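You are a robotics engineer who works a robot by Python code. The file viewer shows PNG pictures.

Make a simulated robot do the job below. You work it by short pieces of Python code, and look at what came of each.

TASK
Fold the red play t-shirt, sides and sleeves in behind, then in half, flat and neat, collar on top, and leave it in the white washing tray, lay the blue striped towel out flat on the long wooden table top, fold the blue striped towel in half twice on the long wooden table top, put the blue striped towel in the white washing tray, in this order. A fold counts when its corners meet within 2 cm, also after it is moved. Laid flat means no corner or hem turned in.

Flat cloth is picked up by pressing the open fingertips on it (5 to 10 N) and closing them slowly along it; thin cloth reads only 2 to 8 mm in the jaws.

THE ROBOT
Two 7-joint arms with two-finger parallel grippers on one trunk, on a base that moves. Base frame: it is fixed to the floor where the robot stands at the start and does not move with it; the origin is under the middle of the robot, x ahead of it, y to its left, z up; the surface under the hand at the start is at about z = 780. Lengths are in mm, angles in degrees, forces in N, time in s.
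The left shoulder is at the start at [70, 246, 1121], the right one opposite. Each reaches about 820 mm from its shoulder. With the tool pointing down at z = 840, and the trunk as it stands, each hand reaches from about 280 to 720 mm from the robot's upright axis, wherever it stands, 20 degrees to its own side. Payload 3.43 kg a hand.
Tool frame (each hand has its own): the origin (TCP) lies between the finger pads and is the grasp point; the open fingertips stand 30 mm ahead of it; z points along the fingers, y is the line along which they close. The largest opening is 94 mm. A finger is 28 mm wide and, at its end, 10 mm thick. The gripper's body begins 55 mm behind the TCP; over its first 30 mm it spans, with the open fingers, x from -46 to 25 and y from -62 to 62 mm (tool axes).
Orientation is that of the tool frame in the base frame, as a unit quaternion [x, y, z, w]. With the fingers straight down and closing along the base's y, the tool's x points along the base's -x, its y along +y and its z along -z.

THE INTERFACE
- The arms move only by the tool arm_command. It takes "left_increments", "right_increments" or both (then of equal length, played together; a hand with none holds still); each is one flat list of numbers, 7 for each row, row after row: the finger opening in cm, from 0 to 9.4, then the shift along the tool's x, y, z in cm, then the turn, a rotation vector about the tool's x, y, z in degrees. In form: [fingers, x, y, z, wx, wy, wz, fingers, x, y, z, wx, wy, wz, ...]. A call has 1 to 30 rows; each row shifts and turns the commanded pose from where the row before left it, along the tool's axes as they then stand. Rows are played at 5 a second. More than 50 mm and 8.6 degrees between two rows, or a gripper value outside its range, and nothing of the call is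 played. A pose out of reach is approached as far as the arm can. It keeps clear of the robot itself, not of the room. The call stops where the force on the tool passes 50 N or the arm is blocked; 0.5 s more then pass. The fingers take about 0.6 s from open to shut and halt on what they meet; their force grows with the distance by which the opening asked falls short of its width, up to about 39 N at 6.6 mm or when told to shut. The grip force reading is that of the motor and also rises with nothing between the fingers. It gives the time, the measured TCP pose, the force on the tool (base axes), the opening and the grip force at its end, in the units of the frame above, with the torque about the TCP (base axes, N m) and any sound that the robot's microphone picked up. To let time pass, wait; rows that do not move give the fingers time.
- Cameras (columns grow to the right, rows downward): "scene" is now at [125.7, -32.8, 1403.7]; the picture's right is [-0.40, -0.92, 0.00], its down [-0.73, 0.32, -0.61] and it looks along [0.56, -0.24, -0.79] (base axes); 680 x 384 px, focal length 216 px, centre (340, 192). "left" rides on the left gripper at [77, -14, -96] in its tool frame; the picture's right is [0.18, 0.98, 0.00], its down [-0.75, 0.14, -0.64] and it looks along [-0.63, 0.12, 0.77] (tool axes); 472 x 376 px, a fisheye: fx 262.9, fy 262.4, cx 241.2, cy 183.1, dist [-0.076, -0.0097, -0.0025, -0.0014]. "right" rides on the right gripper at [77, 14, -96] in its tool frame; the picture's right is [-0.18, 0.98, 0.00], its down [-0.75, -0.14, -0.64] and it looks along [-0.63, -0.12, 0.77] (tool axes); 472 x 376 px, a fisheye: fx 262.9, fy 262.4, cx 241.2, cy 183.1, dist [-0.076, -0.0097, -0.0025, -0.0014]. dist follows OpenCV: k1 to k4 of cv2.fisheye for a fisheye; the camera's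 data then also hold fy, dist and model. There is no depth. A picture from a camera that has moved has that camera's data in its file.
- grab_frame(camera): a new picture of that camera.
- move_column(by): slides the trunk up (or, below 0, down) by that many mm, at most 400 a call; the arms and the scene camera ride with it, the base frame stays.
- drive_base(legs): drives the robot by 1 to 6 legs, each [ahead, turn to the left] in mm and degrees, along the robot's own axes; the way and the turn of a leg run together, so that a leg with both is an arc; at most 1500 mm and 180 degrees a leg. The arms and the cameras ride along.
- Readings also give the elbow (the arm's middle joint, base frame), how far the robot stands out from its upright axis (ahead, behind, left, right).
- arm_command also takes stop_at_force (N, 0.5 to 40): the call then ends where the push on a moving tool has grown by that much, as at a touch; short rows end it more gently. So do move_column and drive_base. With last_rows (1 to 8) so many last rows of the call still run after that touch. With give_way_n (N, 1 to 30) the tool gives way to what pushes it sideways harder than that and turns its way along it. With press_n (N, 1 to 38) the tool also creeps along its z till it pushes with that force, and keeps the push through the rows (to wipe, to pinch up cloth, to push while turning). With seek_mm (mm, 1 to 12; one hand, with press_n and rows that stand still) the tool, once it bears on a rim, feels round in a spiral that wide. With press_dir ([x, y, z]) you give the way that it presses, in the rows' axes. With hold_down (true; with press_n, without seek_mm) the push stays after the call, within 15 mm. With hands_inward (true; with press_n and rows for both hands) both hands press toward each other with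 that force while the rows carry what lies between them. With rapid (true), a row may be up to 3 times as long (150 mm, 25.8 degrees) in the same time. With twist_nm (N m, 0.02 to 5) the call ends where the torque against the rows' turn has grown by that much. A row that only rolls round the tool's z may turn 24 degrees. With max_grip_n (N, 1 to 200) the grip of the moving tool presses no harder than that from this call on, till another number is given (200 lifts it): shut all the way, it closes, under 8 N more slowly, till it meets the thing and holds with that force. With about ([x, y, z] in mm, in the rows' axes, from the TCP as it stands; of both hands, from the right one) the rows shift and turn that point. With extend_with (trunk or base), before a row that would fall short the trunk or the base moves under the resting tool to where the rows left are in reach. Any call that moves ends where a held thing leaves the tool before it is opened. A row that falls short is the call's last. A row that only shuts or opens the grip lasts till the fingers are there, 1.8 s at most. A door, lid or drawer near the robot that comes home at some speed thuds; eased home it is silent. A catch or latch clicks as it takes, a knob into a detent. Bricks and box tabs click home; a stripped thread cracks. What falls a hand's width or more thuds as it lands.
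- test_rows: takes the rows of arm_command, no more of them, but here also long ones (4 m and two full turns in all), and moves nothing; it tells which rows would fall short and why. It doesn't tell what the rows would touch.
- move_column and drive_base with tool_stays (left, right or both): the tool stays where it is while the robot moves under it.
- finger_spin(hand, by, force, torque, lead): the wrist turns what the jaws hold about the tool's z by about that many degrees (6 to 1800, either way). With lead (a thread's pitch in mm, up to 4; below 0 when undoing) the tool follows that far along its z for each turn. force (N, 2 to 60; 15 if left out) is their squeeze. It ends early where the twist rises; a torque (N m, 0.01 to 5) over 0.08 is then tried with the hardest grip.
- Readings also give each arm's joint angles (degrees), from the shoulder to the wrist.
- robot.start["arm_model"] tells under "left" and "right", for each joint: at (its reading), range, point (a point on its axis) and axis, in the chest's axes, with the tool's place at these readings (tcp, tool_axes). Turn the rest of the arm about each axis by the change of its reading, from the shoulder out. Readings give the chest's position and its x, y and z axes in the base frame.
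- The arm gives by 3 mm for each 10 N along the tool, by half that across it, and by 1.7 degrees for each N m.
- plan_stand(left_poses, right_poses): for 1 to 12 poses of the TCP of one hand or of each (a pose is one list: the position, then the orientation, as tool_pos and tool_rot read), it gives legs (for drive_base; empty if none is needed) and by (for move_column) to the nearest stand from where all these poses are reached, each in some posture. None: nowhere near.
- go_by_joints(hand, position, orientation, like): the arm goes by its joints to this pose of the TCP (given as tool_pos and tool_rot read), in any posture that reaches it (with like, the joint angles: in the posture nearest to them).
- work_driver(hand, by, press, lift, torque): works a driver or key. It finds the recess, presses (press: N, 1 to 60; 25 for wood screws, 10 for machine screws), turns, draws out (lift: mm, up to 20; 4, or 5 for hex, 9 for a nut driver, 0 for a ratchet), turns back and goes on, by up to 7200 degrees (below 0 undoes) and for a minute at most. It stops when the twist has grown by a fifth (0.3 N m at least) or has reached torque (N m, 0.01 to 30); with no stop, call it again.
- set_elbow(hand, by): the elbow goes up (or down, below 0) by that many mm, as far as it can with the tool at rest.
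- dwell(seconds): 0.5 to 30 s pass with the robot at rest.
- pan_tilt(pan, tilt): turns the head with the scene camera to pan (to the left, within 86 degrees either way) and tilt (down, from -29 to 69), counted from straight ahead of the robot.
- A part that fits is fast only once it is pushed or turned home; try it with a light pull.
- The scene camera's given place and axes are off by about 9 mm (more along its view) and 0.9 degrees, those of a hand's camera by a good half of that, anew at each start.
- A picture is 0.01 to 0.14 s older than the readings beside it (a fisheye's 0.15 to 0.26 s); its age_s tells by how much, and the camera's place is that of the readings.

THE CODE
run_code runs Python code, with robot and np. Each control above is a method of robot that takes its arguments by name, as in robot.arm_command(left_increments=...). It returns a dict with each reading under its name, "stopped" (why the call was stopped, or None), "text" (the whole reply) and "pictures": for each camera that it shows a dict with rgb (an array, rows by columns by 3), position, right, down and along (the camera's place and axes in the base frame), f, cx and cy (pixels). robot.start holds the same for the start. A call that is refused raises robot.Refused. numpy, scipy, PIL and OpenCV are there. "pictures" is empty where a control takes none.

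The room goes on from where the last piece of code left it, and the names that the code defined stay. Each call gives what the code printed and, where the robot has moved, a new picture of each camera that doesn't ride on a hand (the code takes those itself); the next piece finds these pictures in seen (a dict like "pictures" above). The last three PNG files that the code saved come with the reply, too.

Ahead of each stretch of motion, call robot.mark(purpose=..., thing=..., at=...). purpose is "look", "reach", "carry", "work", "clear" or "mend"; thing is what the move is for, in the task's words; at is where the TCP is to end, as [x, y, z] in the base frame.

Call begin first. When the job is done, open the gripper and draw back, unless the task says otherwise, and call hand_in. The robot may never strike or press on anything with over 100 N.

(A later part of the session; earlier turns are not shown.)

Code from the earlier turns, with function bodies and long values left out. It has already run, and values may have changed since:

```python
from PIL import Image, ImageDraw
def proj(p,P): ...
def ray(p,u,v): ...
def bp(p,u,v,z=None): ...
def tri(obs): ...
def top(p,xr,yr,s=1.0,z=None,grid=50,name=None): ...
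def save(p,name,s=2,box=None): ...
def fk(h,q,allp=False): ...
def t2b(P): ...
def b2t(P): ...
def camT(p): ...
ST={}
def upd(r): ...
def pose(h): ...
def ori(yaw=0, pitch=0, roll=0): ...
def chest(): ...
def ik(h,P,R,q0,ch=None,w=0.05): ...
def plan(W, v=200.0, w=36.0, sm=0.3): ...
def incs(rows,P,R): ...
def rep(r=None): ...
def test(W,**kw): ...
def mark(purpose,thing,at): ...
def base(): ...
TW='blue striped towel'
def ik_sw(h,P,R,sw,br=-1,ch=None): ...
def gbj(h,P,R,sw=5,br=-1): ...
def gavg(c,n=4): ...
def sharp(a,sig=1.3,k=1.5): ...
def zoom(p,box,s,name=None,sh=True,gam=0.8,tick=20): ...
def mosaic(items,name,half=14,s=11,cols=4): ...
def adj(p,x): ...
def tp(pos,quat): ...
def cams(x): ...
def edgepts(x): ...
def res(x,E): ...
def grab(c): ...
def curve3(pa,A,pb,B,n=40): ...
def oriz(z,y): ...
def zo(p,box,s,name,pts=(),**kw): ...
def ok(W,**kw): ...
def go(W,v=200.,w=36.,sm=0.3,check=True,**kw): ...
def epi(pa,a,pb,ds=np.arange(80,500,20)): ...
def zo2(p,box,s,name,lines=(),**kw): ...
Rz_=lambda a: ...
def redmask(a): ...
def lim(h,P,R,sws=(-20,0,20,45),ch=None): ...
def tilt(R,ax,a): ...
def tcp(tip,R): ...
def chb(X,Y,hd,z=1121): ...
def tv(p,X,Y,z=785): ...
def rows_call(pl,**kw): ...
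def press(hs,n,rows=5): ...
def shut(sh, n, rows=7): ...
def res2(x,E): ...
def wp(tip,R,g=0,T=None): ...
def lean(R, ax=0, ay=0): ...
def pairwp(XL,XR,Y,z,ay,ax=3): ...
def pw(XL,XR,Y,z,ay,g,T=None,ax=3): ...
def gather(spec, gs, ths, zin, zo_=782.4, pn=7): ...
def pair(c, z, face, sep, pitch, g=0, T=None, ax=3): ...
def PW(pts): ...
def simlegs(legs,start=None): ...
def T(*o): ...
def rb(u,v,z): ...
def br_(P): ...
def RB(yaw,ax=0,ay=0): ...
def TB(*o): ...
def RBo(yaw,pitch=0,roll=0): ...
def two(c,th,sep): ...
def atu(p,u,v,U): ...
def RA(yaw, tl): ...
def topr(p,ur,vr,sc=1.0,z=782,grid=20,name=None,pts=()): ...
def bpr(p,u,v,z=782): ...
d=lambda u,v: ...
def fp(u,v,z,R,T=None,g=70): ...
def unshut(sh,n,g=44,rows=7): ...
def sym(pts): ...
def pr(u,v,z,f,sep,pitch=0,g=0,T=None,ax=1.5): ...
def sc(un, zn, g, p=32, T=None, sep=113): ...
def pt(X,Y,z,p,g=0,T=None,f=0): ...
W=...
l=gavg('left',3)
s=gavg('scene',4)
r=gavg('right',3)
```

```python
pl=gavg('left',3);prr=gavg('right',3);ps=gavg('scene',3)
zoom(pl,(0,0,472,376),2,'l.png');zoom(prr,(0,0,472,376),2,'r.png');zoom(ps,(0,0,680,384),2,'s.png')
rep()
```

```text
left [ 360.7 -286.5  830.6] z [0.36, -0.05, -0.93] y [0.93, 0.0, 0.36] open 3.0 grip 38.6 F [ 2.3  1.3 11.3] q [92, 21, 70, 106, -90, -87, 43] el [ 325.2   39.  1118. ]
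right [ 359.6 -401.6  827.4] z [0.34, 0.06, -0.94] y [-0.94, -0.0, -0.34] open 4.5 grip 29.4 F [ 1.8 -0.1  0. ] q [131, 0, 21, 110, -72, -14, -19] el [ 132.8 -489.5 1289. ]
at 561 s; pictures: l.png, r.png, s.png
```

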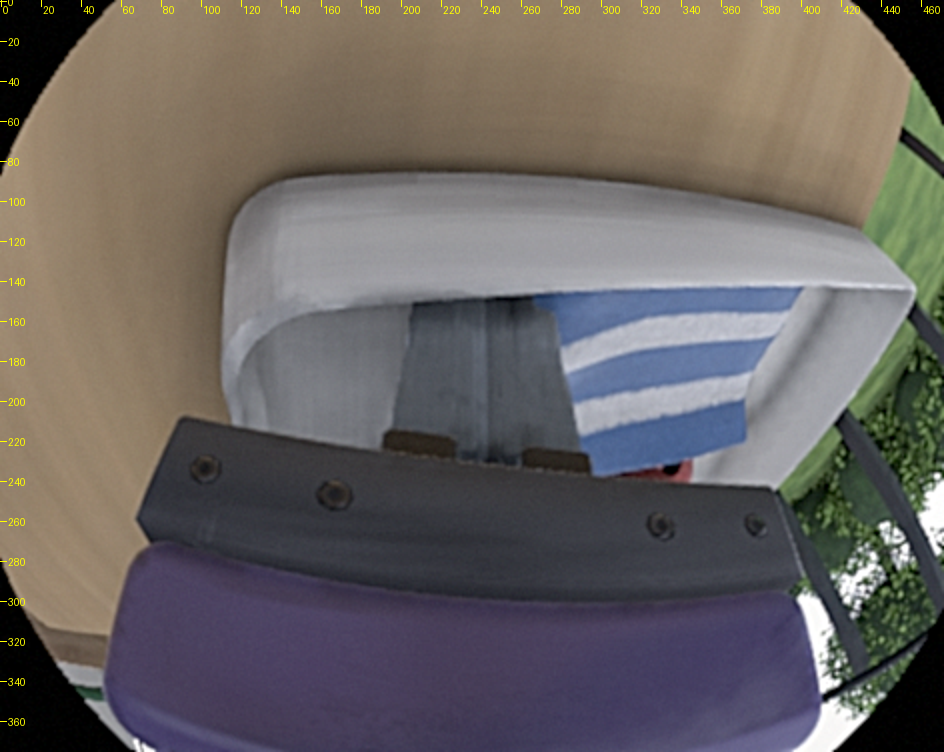

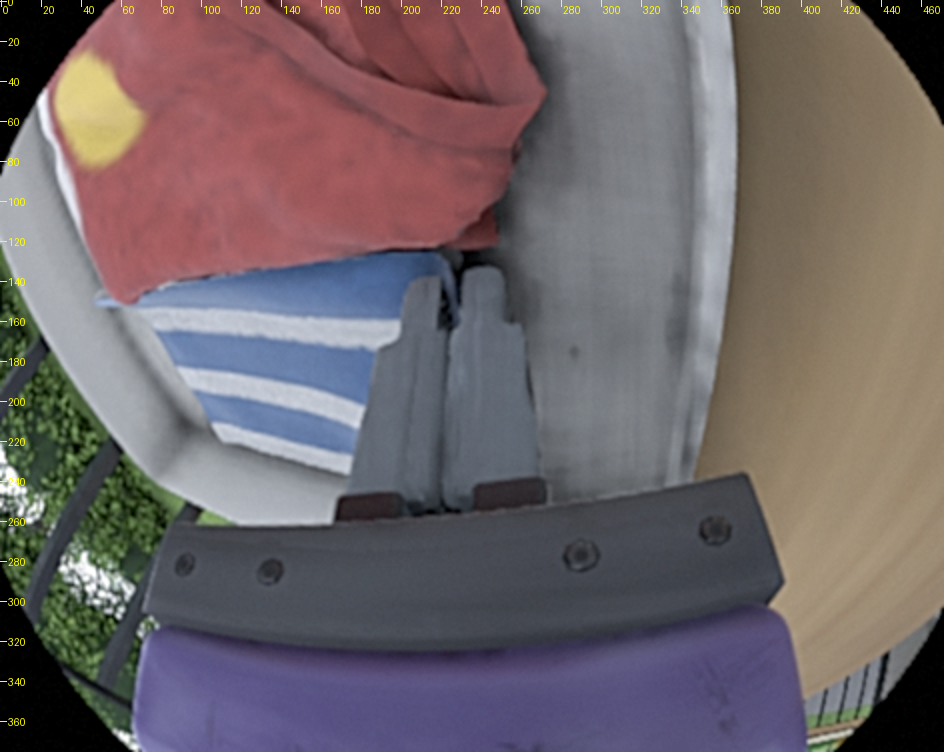

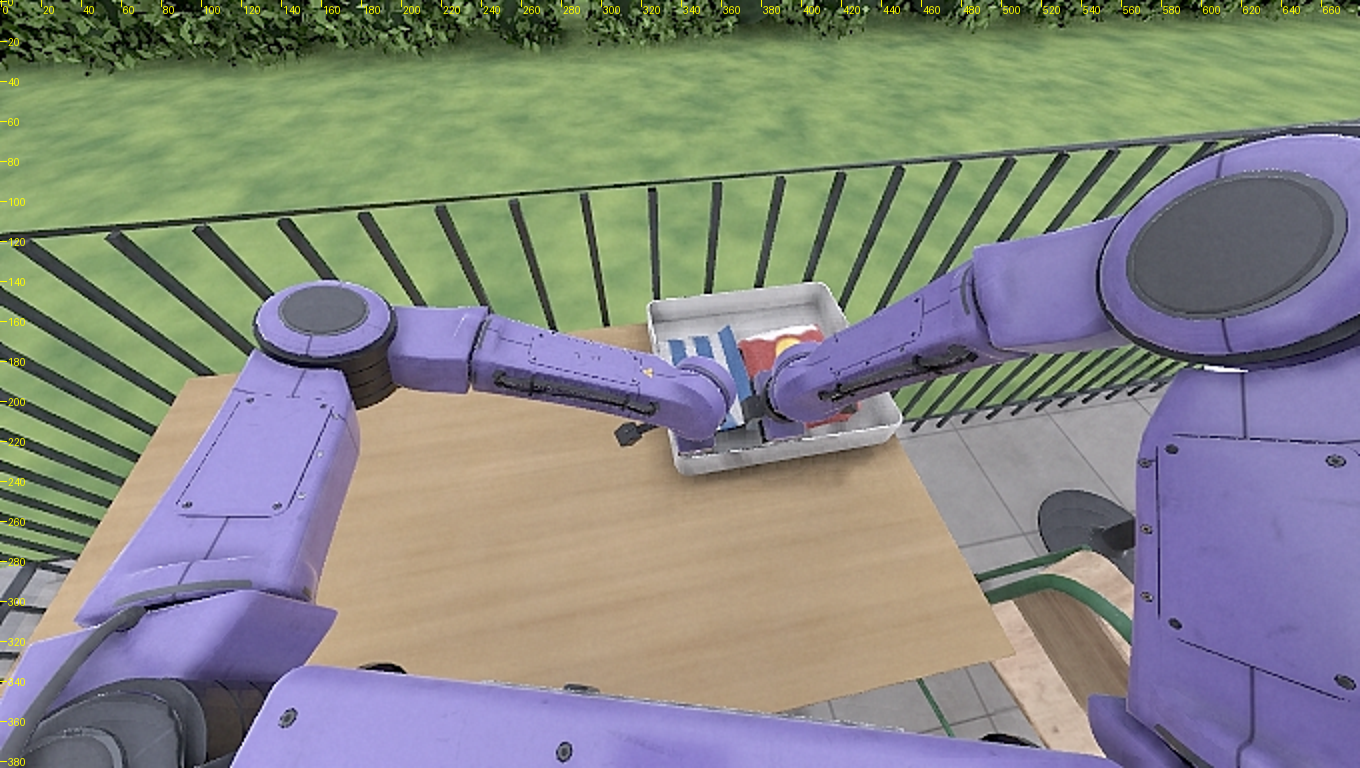

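```python
mark('clear',TW,(358,-343,900))
r=go(PW([pt(369,-343,804,17,0,0.4),pt(368,-343,804,16,18,0.8),pt(360,-343,812,14,20,0.6),pt(357,-343,850,12,20,0.8)]),v=80)
pl=gavg('left',3);prr=gavg('right',3)
zoom(pl,(0,0,472,376),2,'l.png');zoom(prr,(0,0,472,376),2,'r.png')
```

```text
left [ 351.8 -284.1  875.1] z [0.2, -0.05, -0.98] y [0.98, -0.0, 0.2] open 20.4 grip 0.2 F [-0.7  0.9 -0.1] q [95, 23, 75, 106, -74, -90, 36] el [ 324.1   52.3 1139. ]
right [ 351.1 -400.8  878.2] z [0.21, 0.05, -0.98] y [-0.98, -0.0, -0.21] open 20.4 grip 0.0 F [ 0.3 -1.  -0.1] q [132, 15, 32, 109, -51, -38, -33] el [ 106.4 -551.5 1291. ]
at 564 s; pictures: scene, l.png, r.png
```

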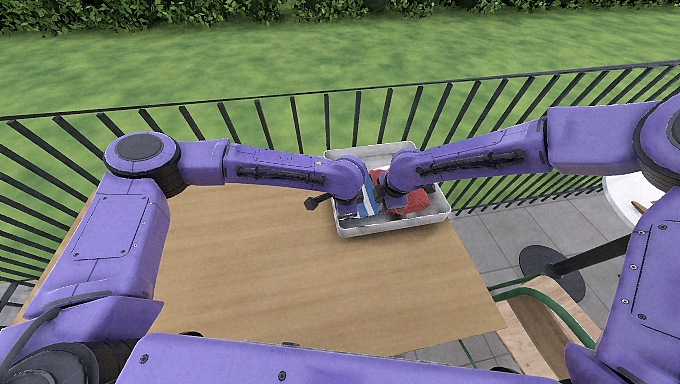

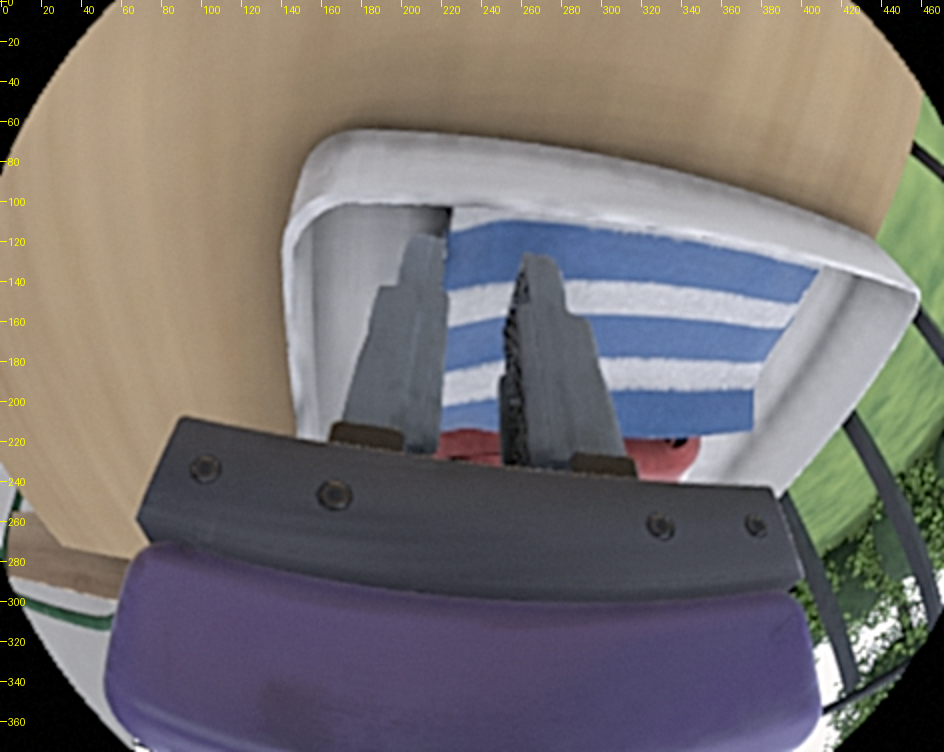

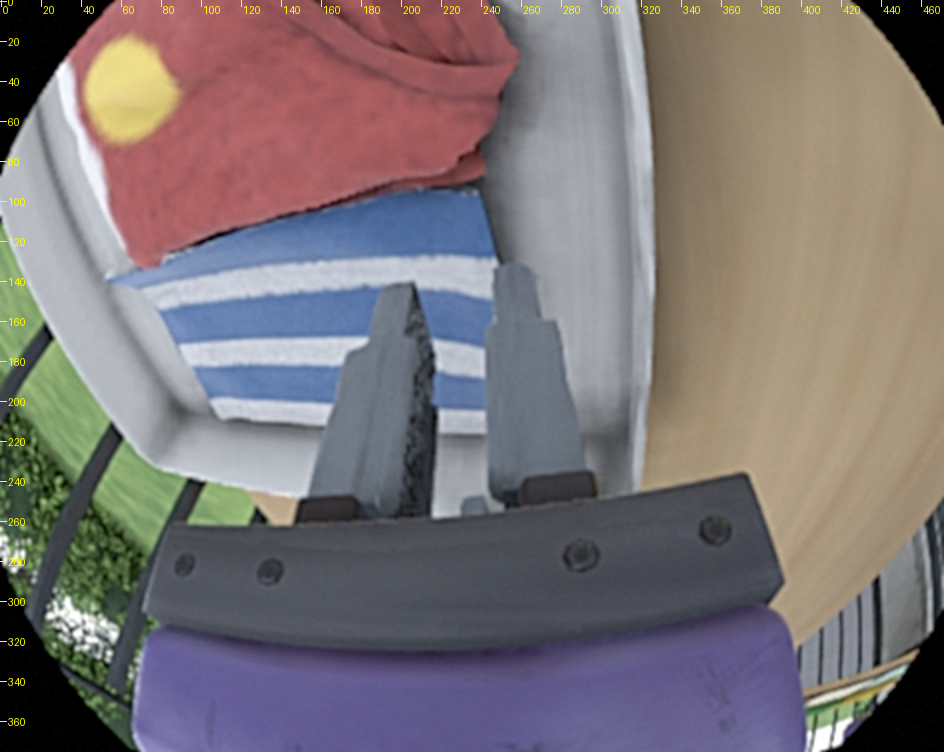

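```python
pl0,pr0=pl,prr
mark('clear',TW,(330,-130,950))
W=PW([pair((352,-343),885,0,130,12,30,None,3),pair((335,-350),925,0,300,12,50,None,3),pair((320,-365),935,0,500,12,60,None,3)])
print(test(W))
```

```text
every row is in reach
{'stopped': None, 'text': 'every row is in reach', 'every row is in reach': '', 'pictures': {}}
at 564 s; pictures: scene
```

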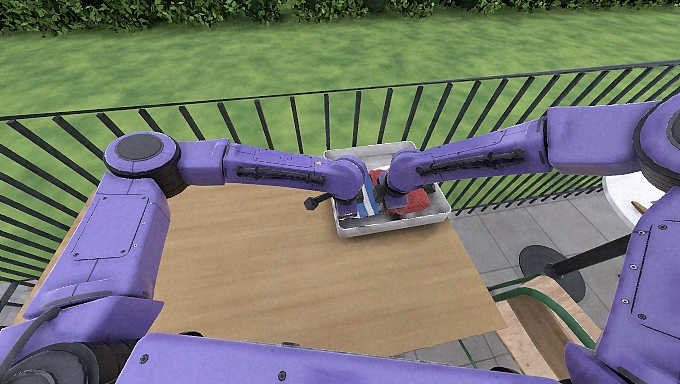

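```python
pl0=gavg('left',6);pr0=gavg('right',6)
zoom(pl0,(320,110,440,250),7,'l.png',tick=10);zoom(pr0,(30,100,150,240),7,'r.png',tick=10)
print(pl0['position'],pr0['position'],ps['position'])
```

```text
[ 319.1 -203.9  965.3] [ 313.5 -486.9  963.1] [  26.6 -209.3 1405.4]
at 564 s; pictures: l.png, r.png
```

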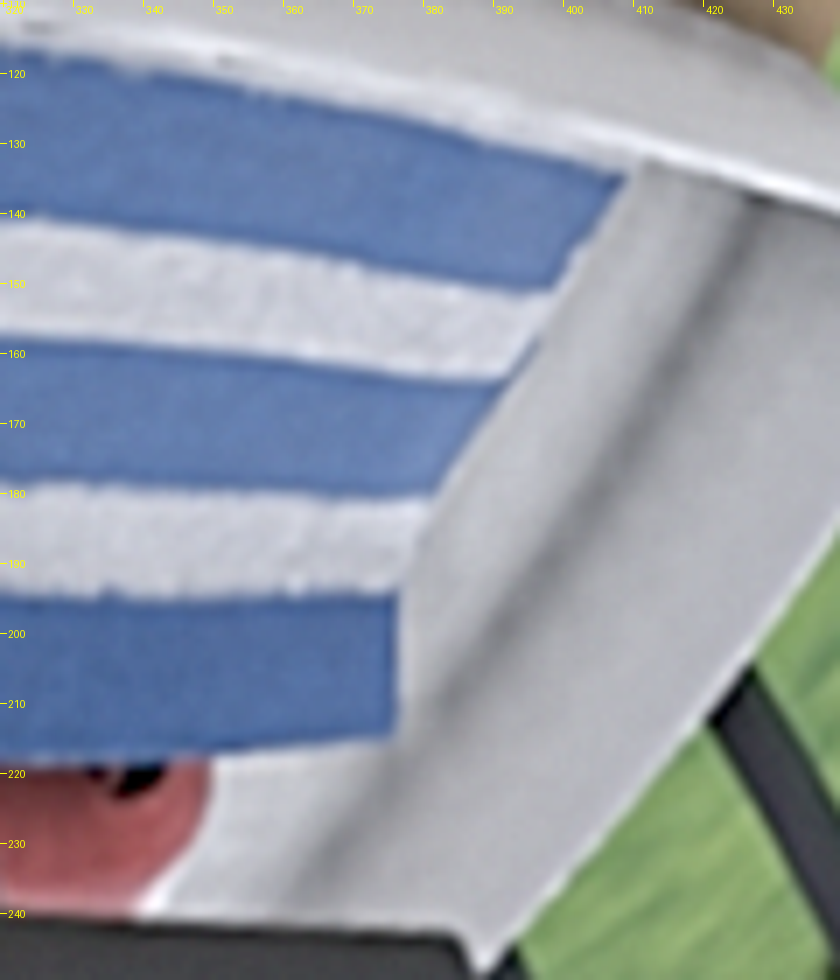

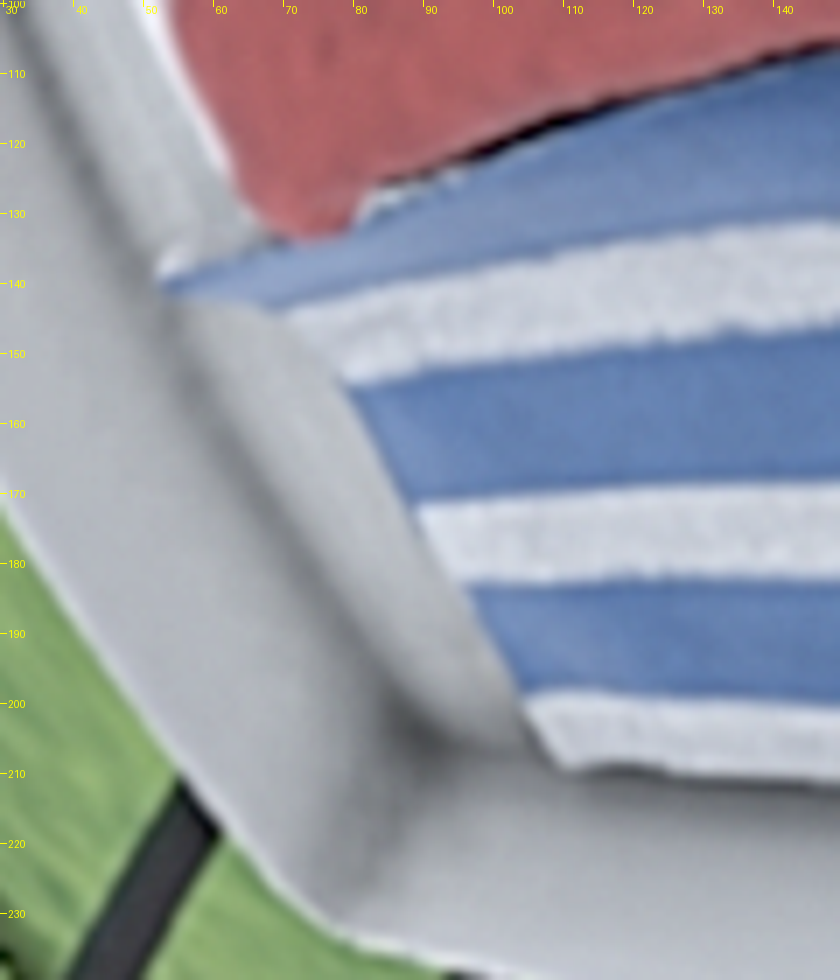

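```python
T((pl0,376,214.5),(pr0,52,140.5))
T((pl0,376.5,194),(pr0,70,144))
T((pl0,382,180.5),(pr0,78.5,154.5))
T((pl0,392,163.5),(pr0,88.5,171.5))
T((pl0,398,151),(pr0,95.5,183))
T((pl0,409,134.5),(pr0,104,199))
print(bp(pr0,109,209.5,795))
```

```text
[ 579.6 -408.1  813.2] [0.4 0.4]
[ 576.7 -386.9  794.2] [1.4 1.4]
[ 577.3 -366.8  789.4] [1. 1.]
[ 577.5 -337.9  788.8] [0.8 0.8]
[ 576.  -318.1  788.9] [0.1 0.1]
[ 575.9 -290.3  791.7] [0.1 0.1]
[ 575.7 -272.4  795. ]
at 564 s; pictures: none, as the robot has not moved
```

```python
PL,RL=pose('left');PR,RR=pose('right')
for yaw,lx,tip in [(135,0,(575,-400,860)),(135,10,(575,-400,860)),(150,0,(580,-395,860)),(120,0,(580,-395,860)),(150,-10,(580,-395,860))]:
    Rr=lean(ori(yaw),lx,0)
    W={'left':[wp((350,-275,885),RL,30),wp((330,-100,930),lean(ori(-70),12,0),60)],
       'right':[wp((365,-402,880),RR,15),wp((480,-402,885),lean(ori((90+yaw)/2),(12+lx)/2,0),0),wp(tip,Rr,0)]}
    print(yaw,lx,tip,tcp(tip,Rr)+Rr@np.array([77,14,-96]));test(W)
print(base())
```

```text
135 0 (575, -400, 860) [ 619.5 -464.3  986. ]
Traceback (most recent call last):
  File "code172", line 7, in <module>
    print(yaw,lx,tip,tcp(tip,Rr)+Rr@np.array([77,14,-96]));test(W)
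                                                           ~~~~^^^
  File "code5", line 45, in test
    pl=plan(W,**kw); a={}
  File "code5", line 23, in plan
    Ps=np.array([np.r_[k[0],k[2]] for k in K[h]]); sl=Slerp(T,Rot.from_matrix(np.array([k[1] for k in K[h]])))
                                                      ~~~~~^^^^^^^^^^^^^^^^^^^^^^^^^^^^^^^^^^^^^^^^^^^^^^^^^^^
ValueError: Expected number of rotations to be equal to number of timestamps given, got 4 rotations and 3 timestamps.
at 564 s; pictures: none, as the robot has not moved
```

```python
def mk(yaw,lx,tip):
    Rr=lean(ori(yaw),lx,0)
    return {'left':[wp((352,-280,885),RL,30),wp((340,-190,920),lean(ori(-80),12,0),50),wp((330,-100,930),lean(ori(-70),12,0),60)],
       'right':[wp((365,-402,880),RR,15),wp((480,-402,885),lean(ori((90+yaw)/2),(12+lx)/2,0),0),wp(tip,Rr,0)]}
for yaw,lx,tip in [(135,0,(575,-400,860)),(135,10,(575,-400,860)),(150,0,(580,-395,860)),(120,0,(580,-395,860)),(150,-10,(580,-395,860)),(150,-20,(565,-395,840))]:
    Rr=lean(ori(yaw),lx,0)
    print(yaw,lx,tip,tcp(tip,Rr)+Rr@np.array([77,14,-96]));test(mk(yaw,lx,tip))
print(base())
```

```text
135 0 (575, -400, 860) [ 619.5 -464.3  986. ]
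right hand would fall short: row 7, 8, 9 (row 7: the arm is stretched; short by 4.0 mm and 1.0 degrees; no clear posture reaches the last pose from here; it does with the base 100.0 mm ahead and 0.0 to the left; with extend_with the robot looks for a place from which the rows are in reach)
135 10 (575, -400, 860) [ 597.  -464.3  991.8]
right hand would fall short: row 9 (row 9: the arm is stretched; short by 12.0 mm and 2.0 degrees; no clear posture reaches the last pose from here; it does with the base 100.0 mm ahead and 0.0 to the left; it does with the tool turned by [13.0, -27.0, 4.0] degrees about the base axes; with extend_with the robot looks for a place from which the rows are in reach)
150 0 (580, -395, 860) [ 639.7 -445.6  986. ]
right hand would fall short: row 10, 11, 12 (row 10: the arm is stretched; short by 19.0 mm and 5.0 degrees; no clear posture reaches the last pose from here; it does with the base 200.0 mm ahead and 0.0 to the left; with extend_with the robot looks for a place from which the rows are in reach)
120 0 (580, -395, 860) [ 606.4 -468.7  986. ]
right hand would fall short: row 7, 8, 9 (row 7: the arm is stretched; short by 3.0 mm and 0.0 degrees; no clear posture reaches the last pose from here; it does with the base 200.0 mm ahead and 0.0 to the left; with extend_with the robot looks for a place from which the rows are in reach)
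150 -10 (580, -395, 860) [ 660.7 -445.6  973.7]
right hand would fall short: row 9, 10, 11, 12 (row 9: the arm is stretched; short by 19.0 mm and 5.0 degrees; no clear posture reaches the last pose from here; it does with the base 200.0 mm ahead and 0.0 to the left; with extend_with the robot looks for a place from which the rows are in reach)
150 -20 (565, -395, 840) [ 664.2 -445.6  938. ]
right hand would fall short: row 8, 9, 10, 11, 12 (row 8: the arm is stretched; short by 11.0 mm and 4.0 degrees; no clear posture reaches the last pose from here; it does with the base 200.0 mm ahead and 0.0 to the left; with extend_with the robot looks for a place from which the rows are in reach)
(array([ -97.5, -178.3]), -15.599999999999998)
at 564 s; pictures: scene
```

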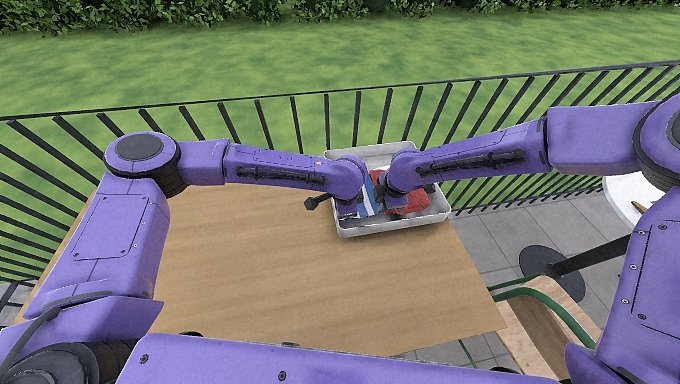

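```python
print({k:v for k,v in ST.items() if k not in('pictures','text','arm_model')})
print(bp(ps,507,327),bp(ps,390,355),bp(ps,450,218))
for yaw,lx,tip in [(90,20,(570,-400,860)),(100,15,(570,-400,850)),(110,15,(565,-400,850)),(120,12,(565,-400,850)),(135,12,(560,-400,850)),(135,20,(570,-400,850)),(90,15,(570,-400,850))]:
    Rr=lean(ori(yaw),lx,0)
    print(yaw,lx,tip,tcp(tip,Rr)+Rr@np.array([77,14,-96]));test(mk(yaw,lx,tip))
```

```text
{'stopped': None, 't': 564.4, 'left_tool_pos': [585.1, -484.9, 875.1], 'left_tool_rot': [0.805, 0.585, 0.039, 0.095], 'left_contact_force': [-0.4, 1.1, -0.1], 'left_moment': [-0.15, -0.03, 0.01], 'left_opening': 20.4, 'left_grasp_force': 0.2, 'left_joint angles': [95.3, 23.4, 75.2, 105.7, -74.4, -89.7, 36.2], 'left_elbow': [661.0, -156.0, 1139.0], 'right_tool_pos': [548.9, -595.9, 878.2], 'right_tool_rot': [-0.589, 0.801, -0.071, 0.085], 'right_contact_force': [0.0, -1.0, -0.1], 'right_moment': [0.11, 0.02, 0.02], 'right_opening': 20.4, 'right_grasp_force': 0.0, 'right_joint angles': [131.6, 14.7, 32.5, 108.7, -51.3, -38.4, -32.9], 'right_elbow': [270.0, -665.0, 1291.0], 'trunk travel left (down, up)': [-701.0, 139.0], 'robot x, y, heading': [189.2, -247.5, -33.3], 'stands out': [540.0, 270.0, 400.0, 370.0], 'chest position': [187.8, -246.4, 1120.6], 'chest axes': [[0.836, -0.5487, -0.0002], [0.5487, 0.836, 0.0], [0.0002, -0.0001, 1.0]], 'head pan, tilt': [5.0, 54.0], 'right hand out of reach, approached as far as the arm can': 'row 7 (row 7: the arm is stretched; short by 6.0 mm and 0.0 degrees)', "left joints allow a turn about the tool's z of": [210.0, -140.0], "right joints allow a turn about the tool's z of": [190.0, -160.0], 'left_mean force': [-0.34, -0.09, 0.65], 'right_mean force': [-0.01, -0.78, 3.88]}
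[  -1.1 -633.4  780. ] [  -2.4 -329.3  780. ] [ 311.4 -640.9  780. ]
90 20 (570, -400, 860) [ 513.7 -477.   973.6]
every row is in reach
100 15 (570, -400, 850) [ 537.  -478.3  971.6]
every row is in reach
110 15 (565, -400, 850) [ 545.1 -477.1  975.1]
every row is in reach
120 12 (565, -400, 850) [ 564.6 -473.7  978.7]
every row is in reach
135 12 (560, -400, 850) [ 577.4 -464.3  982.5]
every row is in reach
135 20 (570, -400, 850) [ 568.8 -464.3  983.6]
every row is in reach
90 15 (570, -400, 850) [ 523.9 -477.   968.1]
every row is in reach
at 564 s; pictures: scene
```

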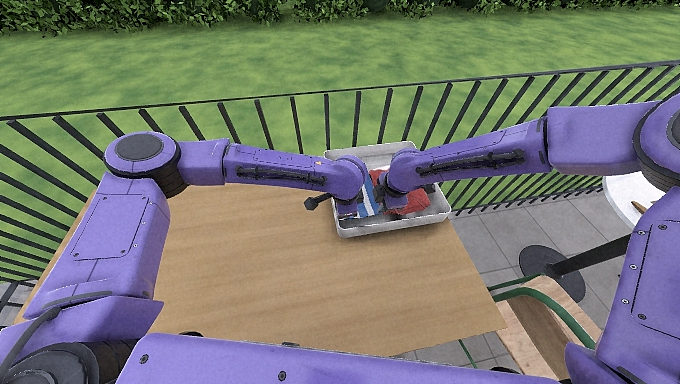

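```python
mark('reach',TW,tcp((560,-400,850),lean(ori(135),12,0)))
r=go(mk(135,12,(560,-400,850)),v=170)
pr1=gavg('right',6);pl1=gavg('left',4);ps1=gavg('scene',4)
zoom(pr1,(0,0,472,376),2,'r.png');zoom(pl1,(0,0,472,376),2,'l.png');zoom(ps1,(310,130,470,250),6,'s.png',tick=10)
```

```text
left [ 323.5 -100.2  959.2] z [0.21, 0.0, -0.98] y [0.92, 0.34, 0.2] open 59.4 grip 0.2 F [0.4 0.2 0. ] q [113, 62, 72, 137, -62, -101, 51] el [ 246.7  232.3 1176. ]
right [ 554.  -401.1  878.1] z [0.2, -0.0, -0.98] y [-0.69, -0.71, -0.14] open 0.0 grip 30.3 F [-0.6 -0.4  0.2] q [95, -6, 53, 31, -36, -77, -98] el [ 191.7 -460.2 1127. ]
at 567 s; pictures: scene, r.png, l.png, s.png
```

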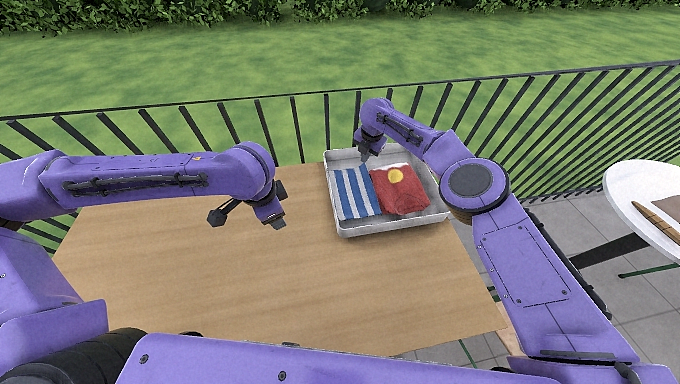

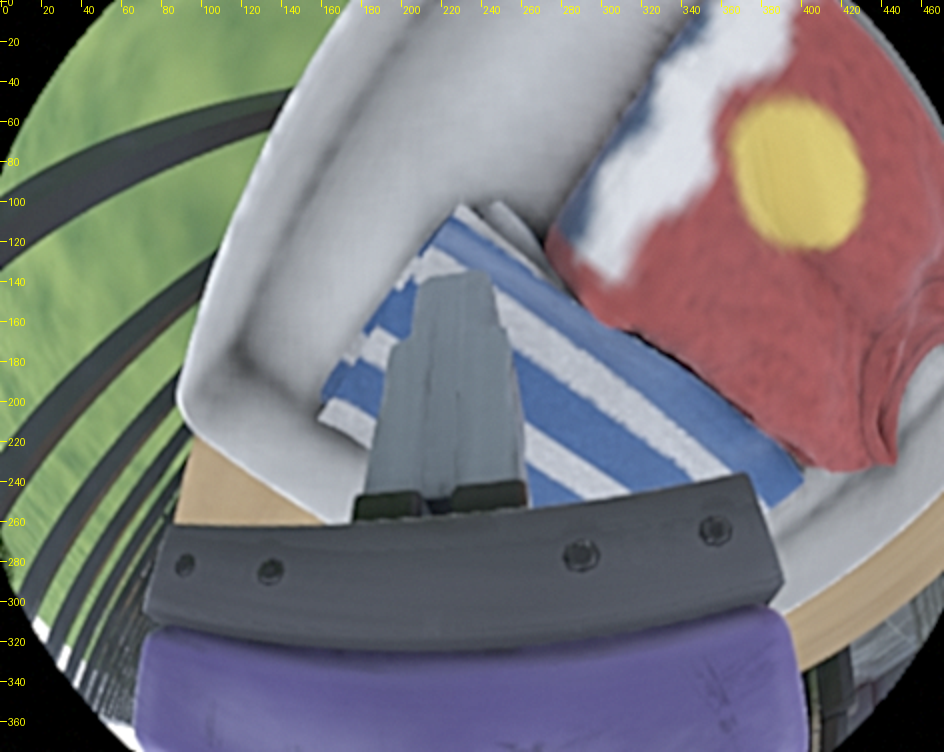

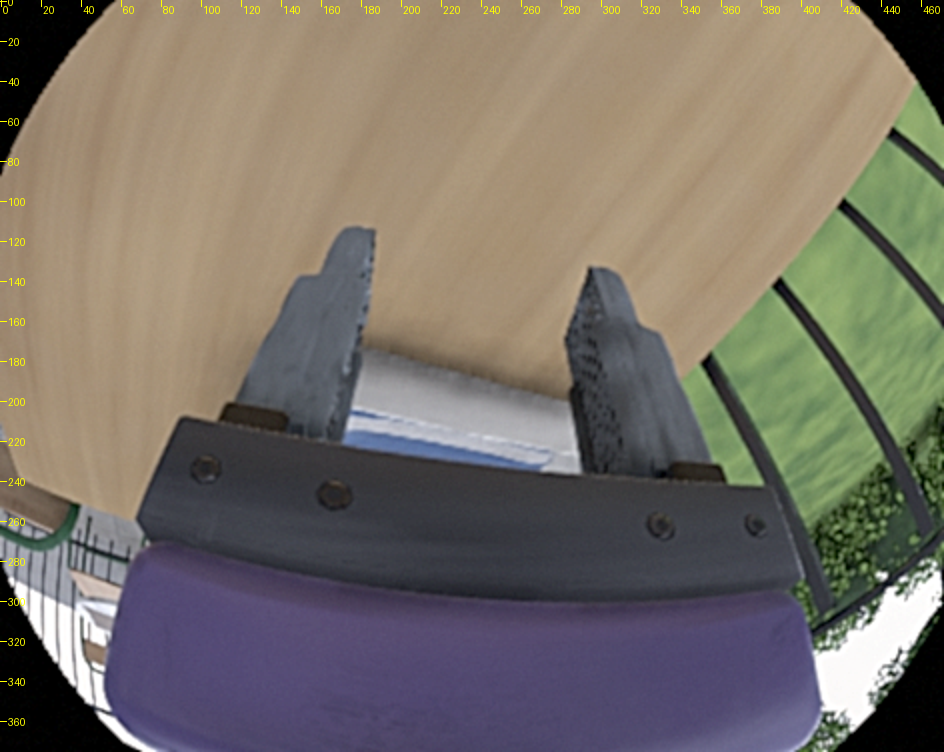

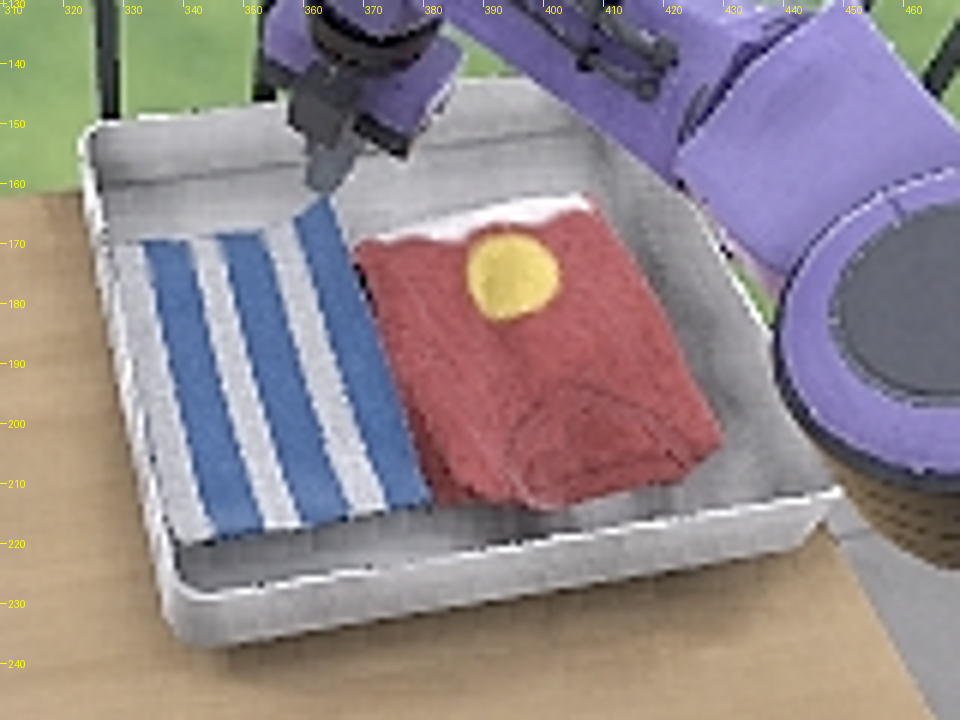

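```python
zoom(pr1,(195,85,295,165),9,'r.png',tick=10);zoom(pr1,(140,120,230,240),8,'r2.png',tick=10)
zoom(pr1,(380,120,472,270),6,'r3.png',tick=10)
```

```text
at 567 s; pictures: r.png, r2.png, r3.png
```

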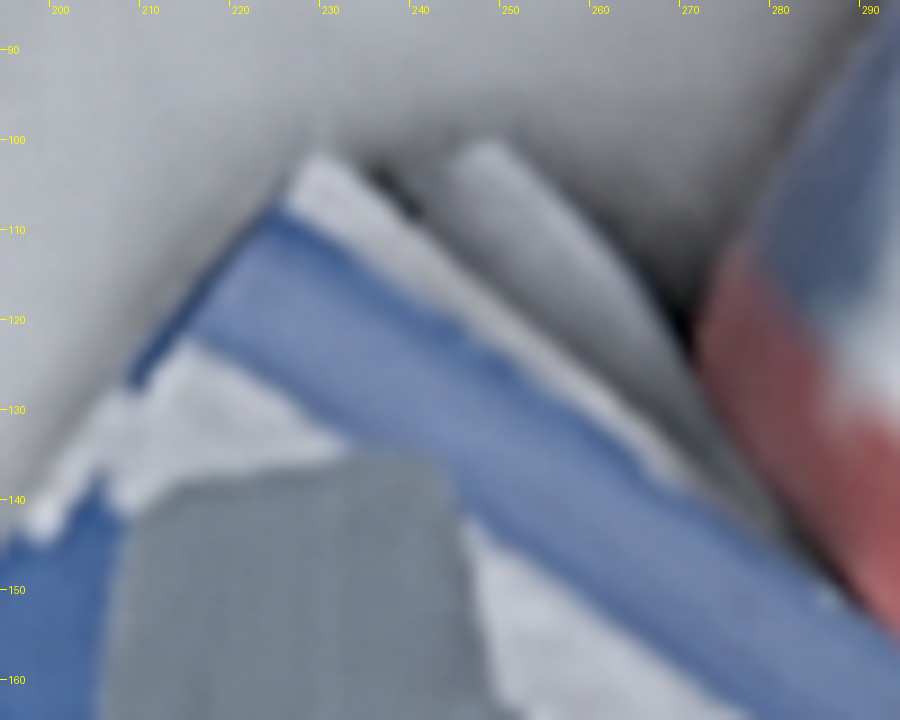

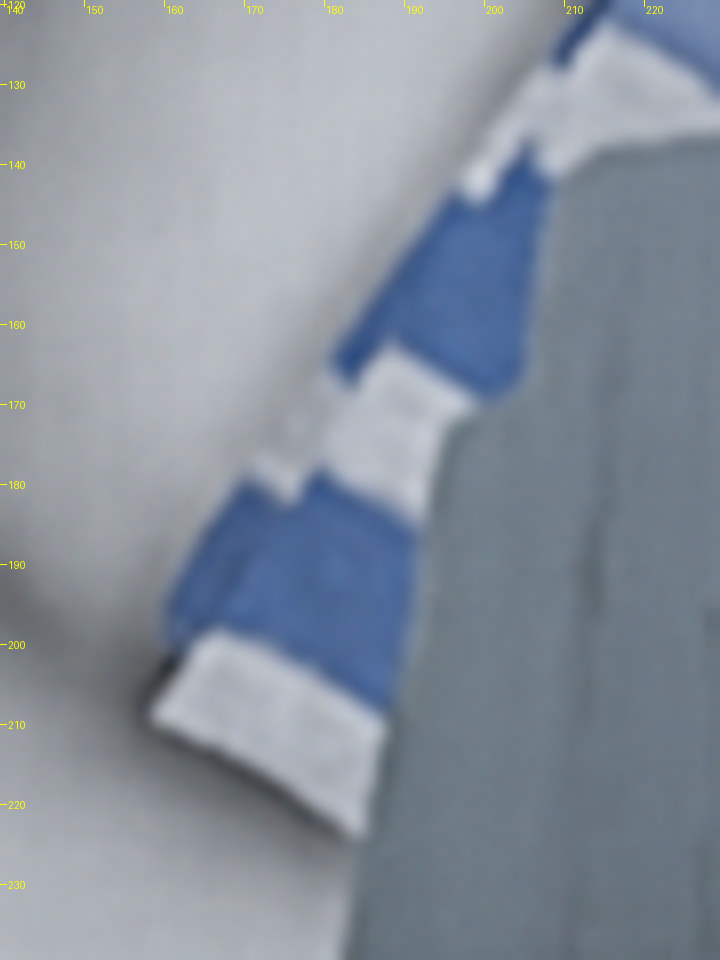

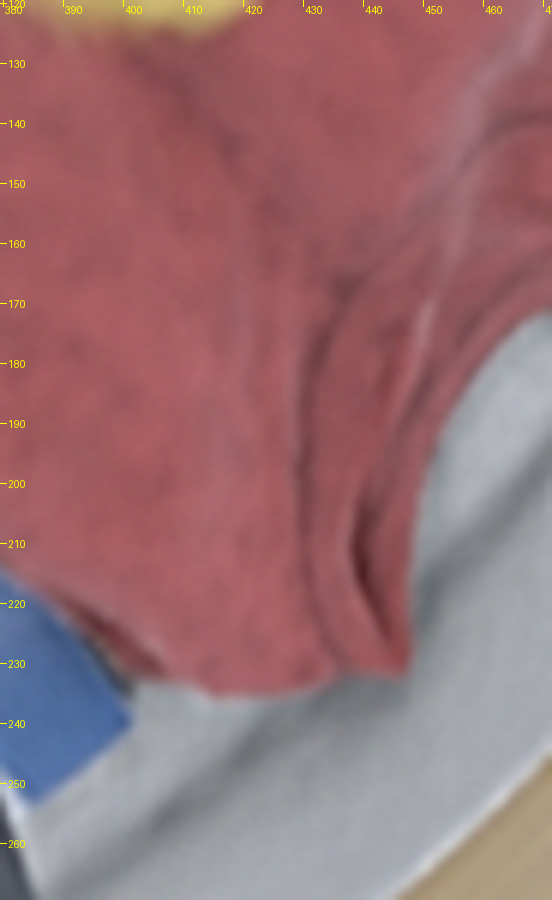

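```python
A=T((pl0,376,214.5),(pr0,52,140.5),(pr1,224.5,108))
B=T((pr0,51.5,138.5),(pr1,229.5,101))
for z in (786,790,795,800,805,810): 
    q=bp(pr1,249,100,z); print(z,q, np.linalg.norm(q-B).round(1), np.linalg.norm(q-bp(pr1,229.5,101,812)).round(1),proj(pr0,q[None]).round(1))
print(bp(pr1,229.5,101,812))
print('left end', T((pr0,109,209.5),(pr1,158,209)), T((pr0,104,199),(pr1,166,198)))
for uv in [(160,200),(170,179),(181,165),(197,143),(209,127)]: print(uv,bp(pr1,*uv,786))
for uv in [(179,178),(188,162),(206,137),(215,122)]: print(uv,bp(pr1,*uv,790))
zoom(pr0,(40,115,100,160),14,'r.png',tick=5)
```

```text
[ 579.1 -408.5  813.2] [0.8 0.3 0.8]
[ 578.7 -412.8  811.9] [2.1 2.1]
786 [ 567.5 -416.2  786. ] 28.4 28.4 [[ 67.3 119.9]]
790 [ 567.7 -417.4  790. ] 24.9 24.8 [[ 64.8 121.1]]
795 [ 568.  -418.8  795. ] 20.9 20.6 [[ 61.7 122.6]]
800 [ 568.2 -420.2  800. ] 17.5 16.9 [[ 58.6 124.2]]
805 [ 568.5 -421.6  805. ] 15.2 14.2 [[ 55.5 125.8]]
810 [ 568.8 -423.1  810. ] 14.4 13.1 [[ 52.3 127.4]]
[ 578.9 -415.   812. ]
[ 576.7 -272.   794. ] [0.6 0.6]
[ 575.9 -290.3  791.6] [0. 0.]
left end [ 576.7 -272.   794. ] [ 575.9 -290.3  791.6]
(160, 200) [ 580.  -277.7  786. ]
(170, 179) [ 582.7 -309.   786. ]
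(181, 165) [ 581.2 -330.2  786. ]
(197, 143) [ 580.4 -358.8  786. ]
(209, 127) [ 579.9 -377.7  786. ]
(179, 178) [ 576.1 -319.5  790. ]
(188, 162) [ 577.4 -340.1  790. ]
(206, 137) [ 577.1 -370.6  790. ]
(215, 122) [ 578.3 -386.2  790. ]
at 567 s; pictures: r.png
```

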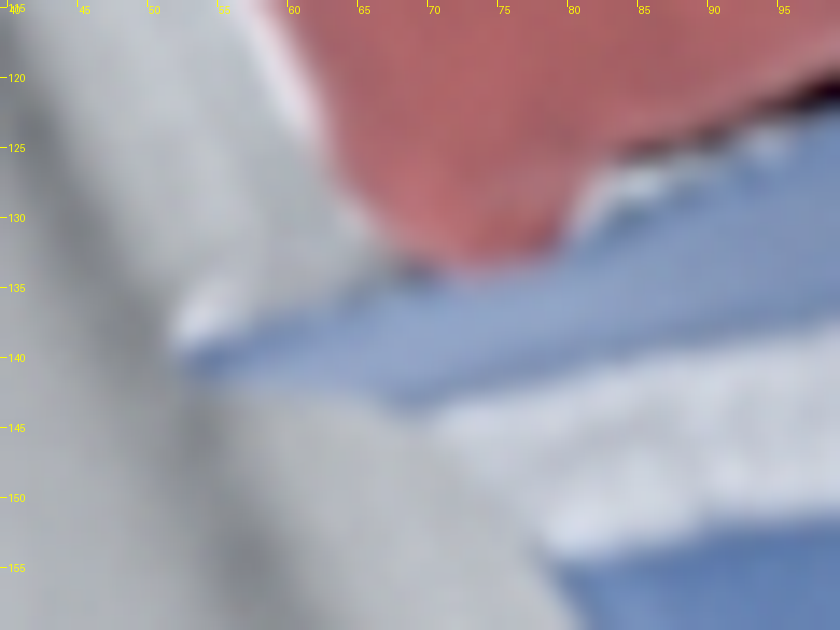

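```python
for z in (790,800,810): print(z,bp(pr1,272,122,z),bp(pr1,290,150,z),bp(pr1,306,163,z))
T((pr1,306,163),(pr0,79,133))
# height of the stripe borders along the towel
def prof(pa,pts,pb):
    pass
Rp=lean(ori(125),14,0)
for tip in [(574,-402,786),(578,-402,786)]:
    W={'right':[wp((tip[0]-4,-392,822),Rp,0),wp((tip[0]-2,-397,800),Rp,0),wp(tip,Rp,0)]}
    test(W)
top(ps1,(290,660),(-630,-240),2.2,z=795,name='s.png')
top(pr1,(480,640),(-500,-260),4,z=790,grid=20,name='r.png')
```

```text
790 [ 543.4 -414.2  790. ] [ 517.6 -404.9  790. ] [ 499.9 -404.7  790. ]
800 [ 545.3 -417.2  800. ] [ 520.8 -408.4  800. ] [ 504.  -408.2  800. ]
810 [ 547.1 -420.2  810. ] [ 524.  -411.9  810. ] [ 508.1 -411.7  810. ]
[ 511.4 -413.5  818.7] [1.2 1.2]
right hand would fall short: row 4 (row 4: the arm is stretched; short by 7.0 mm and 0.0 degrees; the last pose is in reach with the trunk moved by -50.0 mm; with extend_with the robot looks for a place from which the rows are in reach)
right hand would fall short: row 3, 4 (row 3: the arm is stretched; short by 9.0 mm and 1.0 degrees; the last pose is in reach with the trunk moved by -50.0 mm; with extend_with the robot looks for a place from which the rows are in reach)
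at 567 s; pictures: scene, s.png, r.png
```

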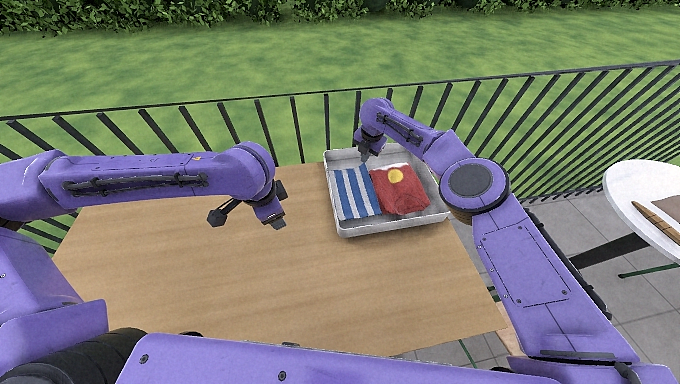

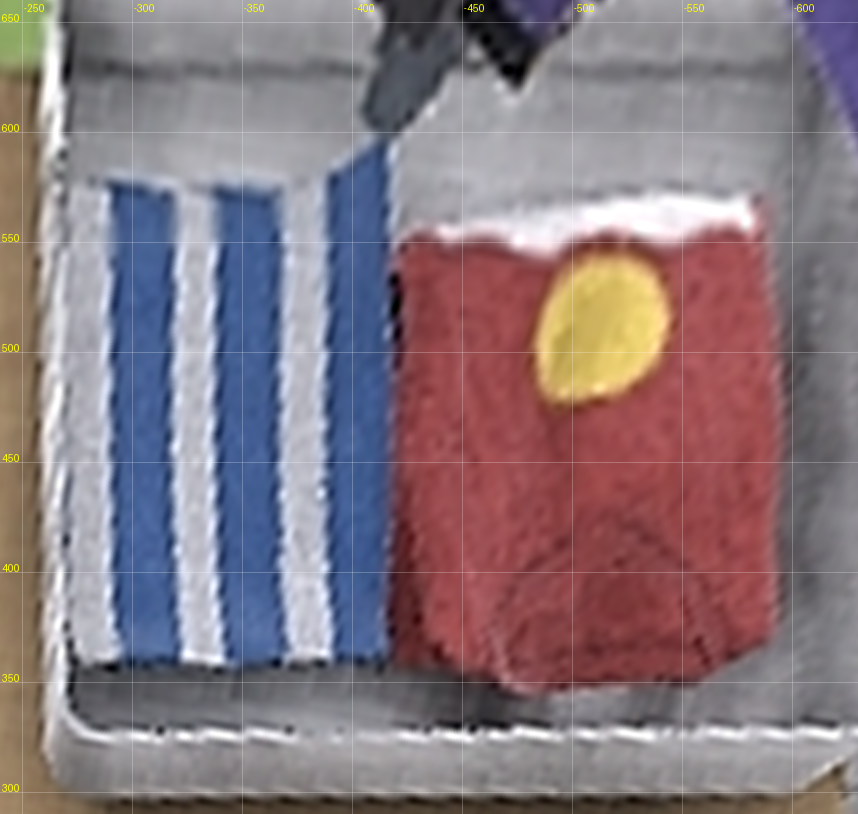

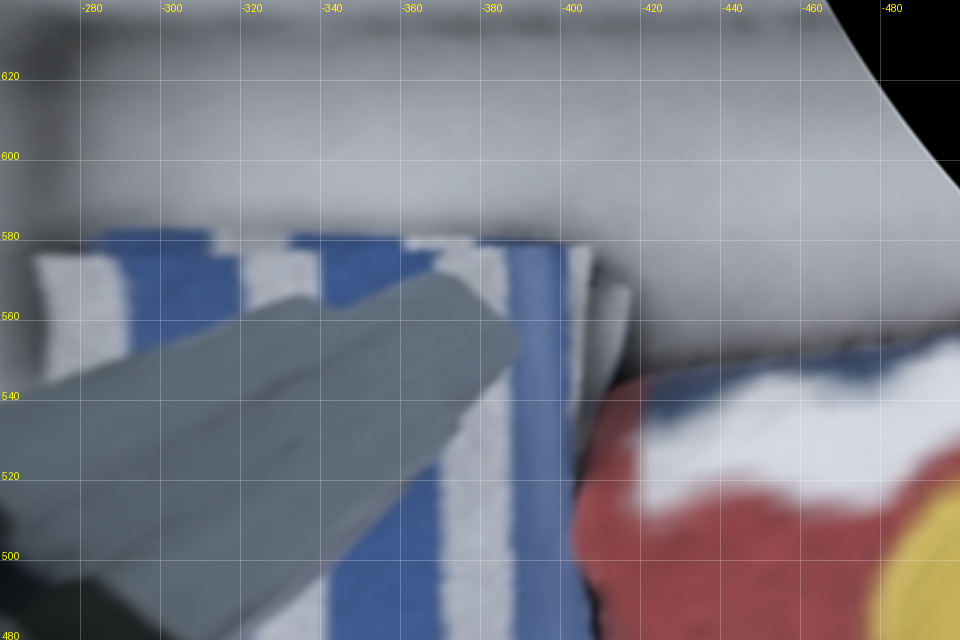

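```python
for yaw,lx in [(125,20),(110,18),(110,22),(100,20),(120,24)]:
    Rp=lean(ori(yaw),lx,0); tip=(575,-402,784)
    W={'right':[wp((tip[0]-4,-392,822),Rp,0),wp((tip[0]-2,-397,800),Rp,0),wp(tip,Rp,0)]}
    cs=np.array([np.array(tip)+Rp@np.array([a,b,0]) for a in(-14,14) for b in(-10,10)])
    print(yaw,lx,cs.round(0).tolist());test(W)
```

```text
125 20 [[575.0, -385.0, 784.0], [560.0, -396.0, 778.0], [590.0, -408.0, 790.0], [575.0, -419.0, 784.0]]
every row is in reach
110 18 [[579.0, -385.0, 785.0], [562.0, -392.0, 780.0], [588.0, -412.0, 788.0], [571.0, -419.0, 783.0]]
every row is in reach
110 22 [[579.0, -385.0, 786.0], [562.0, -392.0, 779.0], [588.0, -412.0, 789.0], [571.0, -419.0, 782.0]]
every row is in reach
100 20 [[582.0, -386.0, 787.0], [563.0, -390.0, 780.0], [587.0, -414.0, 788.0], [568.0, -418.0, 781.0]]
every row is in reach
120 24 [[577.0, -385.0, 785.0], [561.0, -395.0, 778.0], [589.0, -409.0, 790.0], [573.0, -419.0, 783.0]]
every row is in reach
at 567 s; pictures: scene
```

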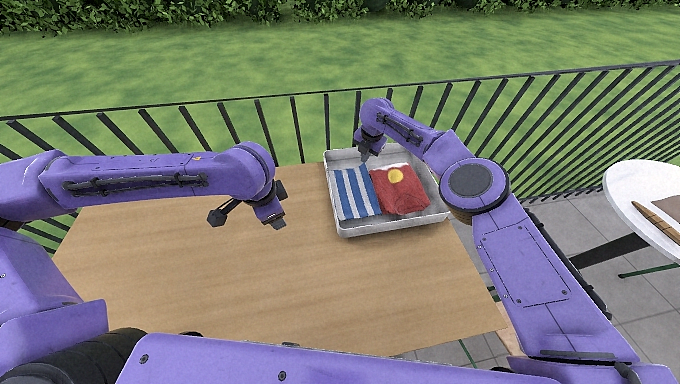

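```python
Rp=lean(ori(108),18,0)
mark('work',TW,tcp((576,-407,791),Rp))
r=go({'right':[wp((571,-398,826),Rp,0),wp((574,-404,803),Rp,0)]},v=70)
r=go({'right':[wp((576,-407,786),Rp,0)]},v=20,stop_at_force=7)
p2=gavg('right',4);zoom(p2,(120,40,360,240),4,'r.png')
P,R=pose('right');print(P+30*R[:,2])
```

```text
left [ 323.3 -100.2  959.3] z [0.21, 0.0, -0.98] y [0.92, 0.34, 0.2] open 59.4 grip 0.0 F [0.6 0.5 0.2] q [113, 62, 72, 137, -62, -101, 51] el [ 246.7  232.3 1176. ]
right [ 564.5 -403.6  832. ] z [0.31, -0.0, -0.95] y [-0.9, -0.31, -0.3] open 0.0 grip 30.4 F [ 0.1 -1.1  0.4] q [93, -5, 45, 35, -39, -60, -74] el [ 191.  -464.6 1115. ]
STOPPED: stopped in row 6 (right hand): the force on the tool changed by as much as was asked; the commanded pose now lies on the row's line, as far along as the tool got
left [ 322.9 -100.1  959.4] z [0.21, 0.0, -0.98] y [0.92, 0.34, 0.2] open 59.4 grip 0.0 F [0.  0.3 0.5] q [113, 62, 72, 137, -62, -101, 51] el [ 246.7  232.3 1176. ]
right [ 566.5 -405.4  821.1] z [0.31, 0.0, -0.95] y [-0.9, -0.31, -0.3] open 0.0 grip 30.1 F [ 0.7 -0.6  2.7] q [90, -6, 45, 31, -38, -60, -76] el [ 191.4 -459.3 1102. ]
[ 575.8 -405.3  792.6]
at 571 s; pictures: scene, r.png
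```

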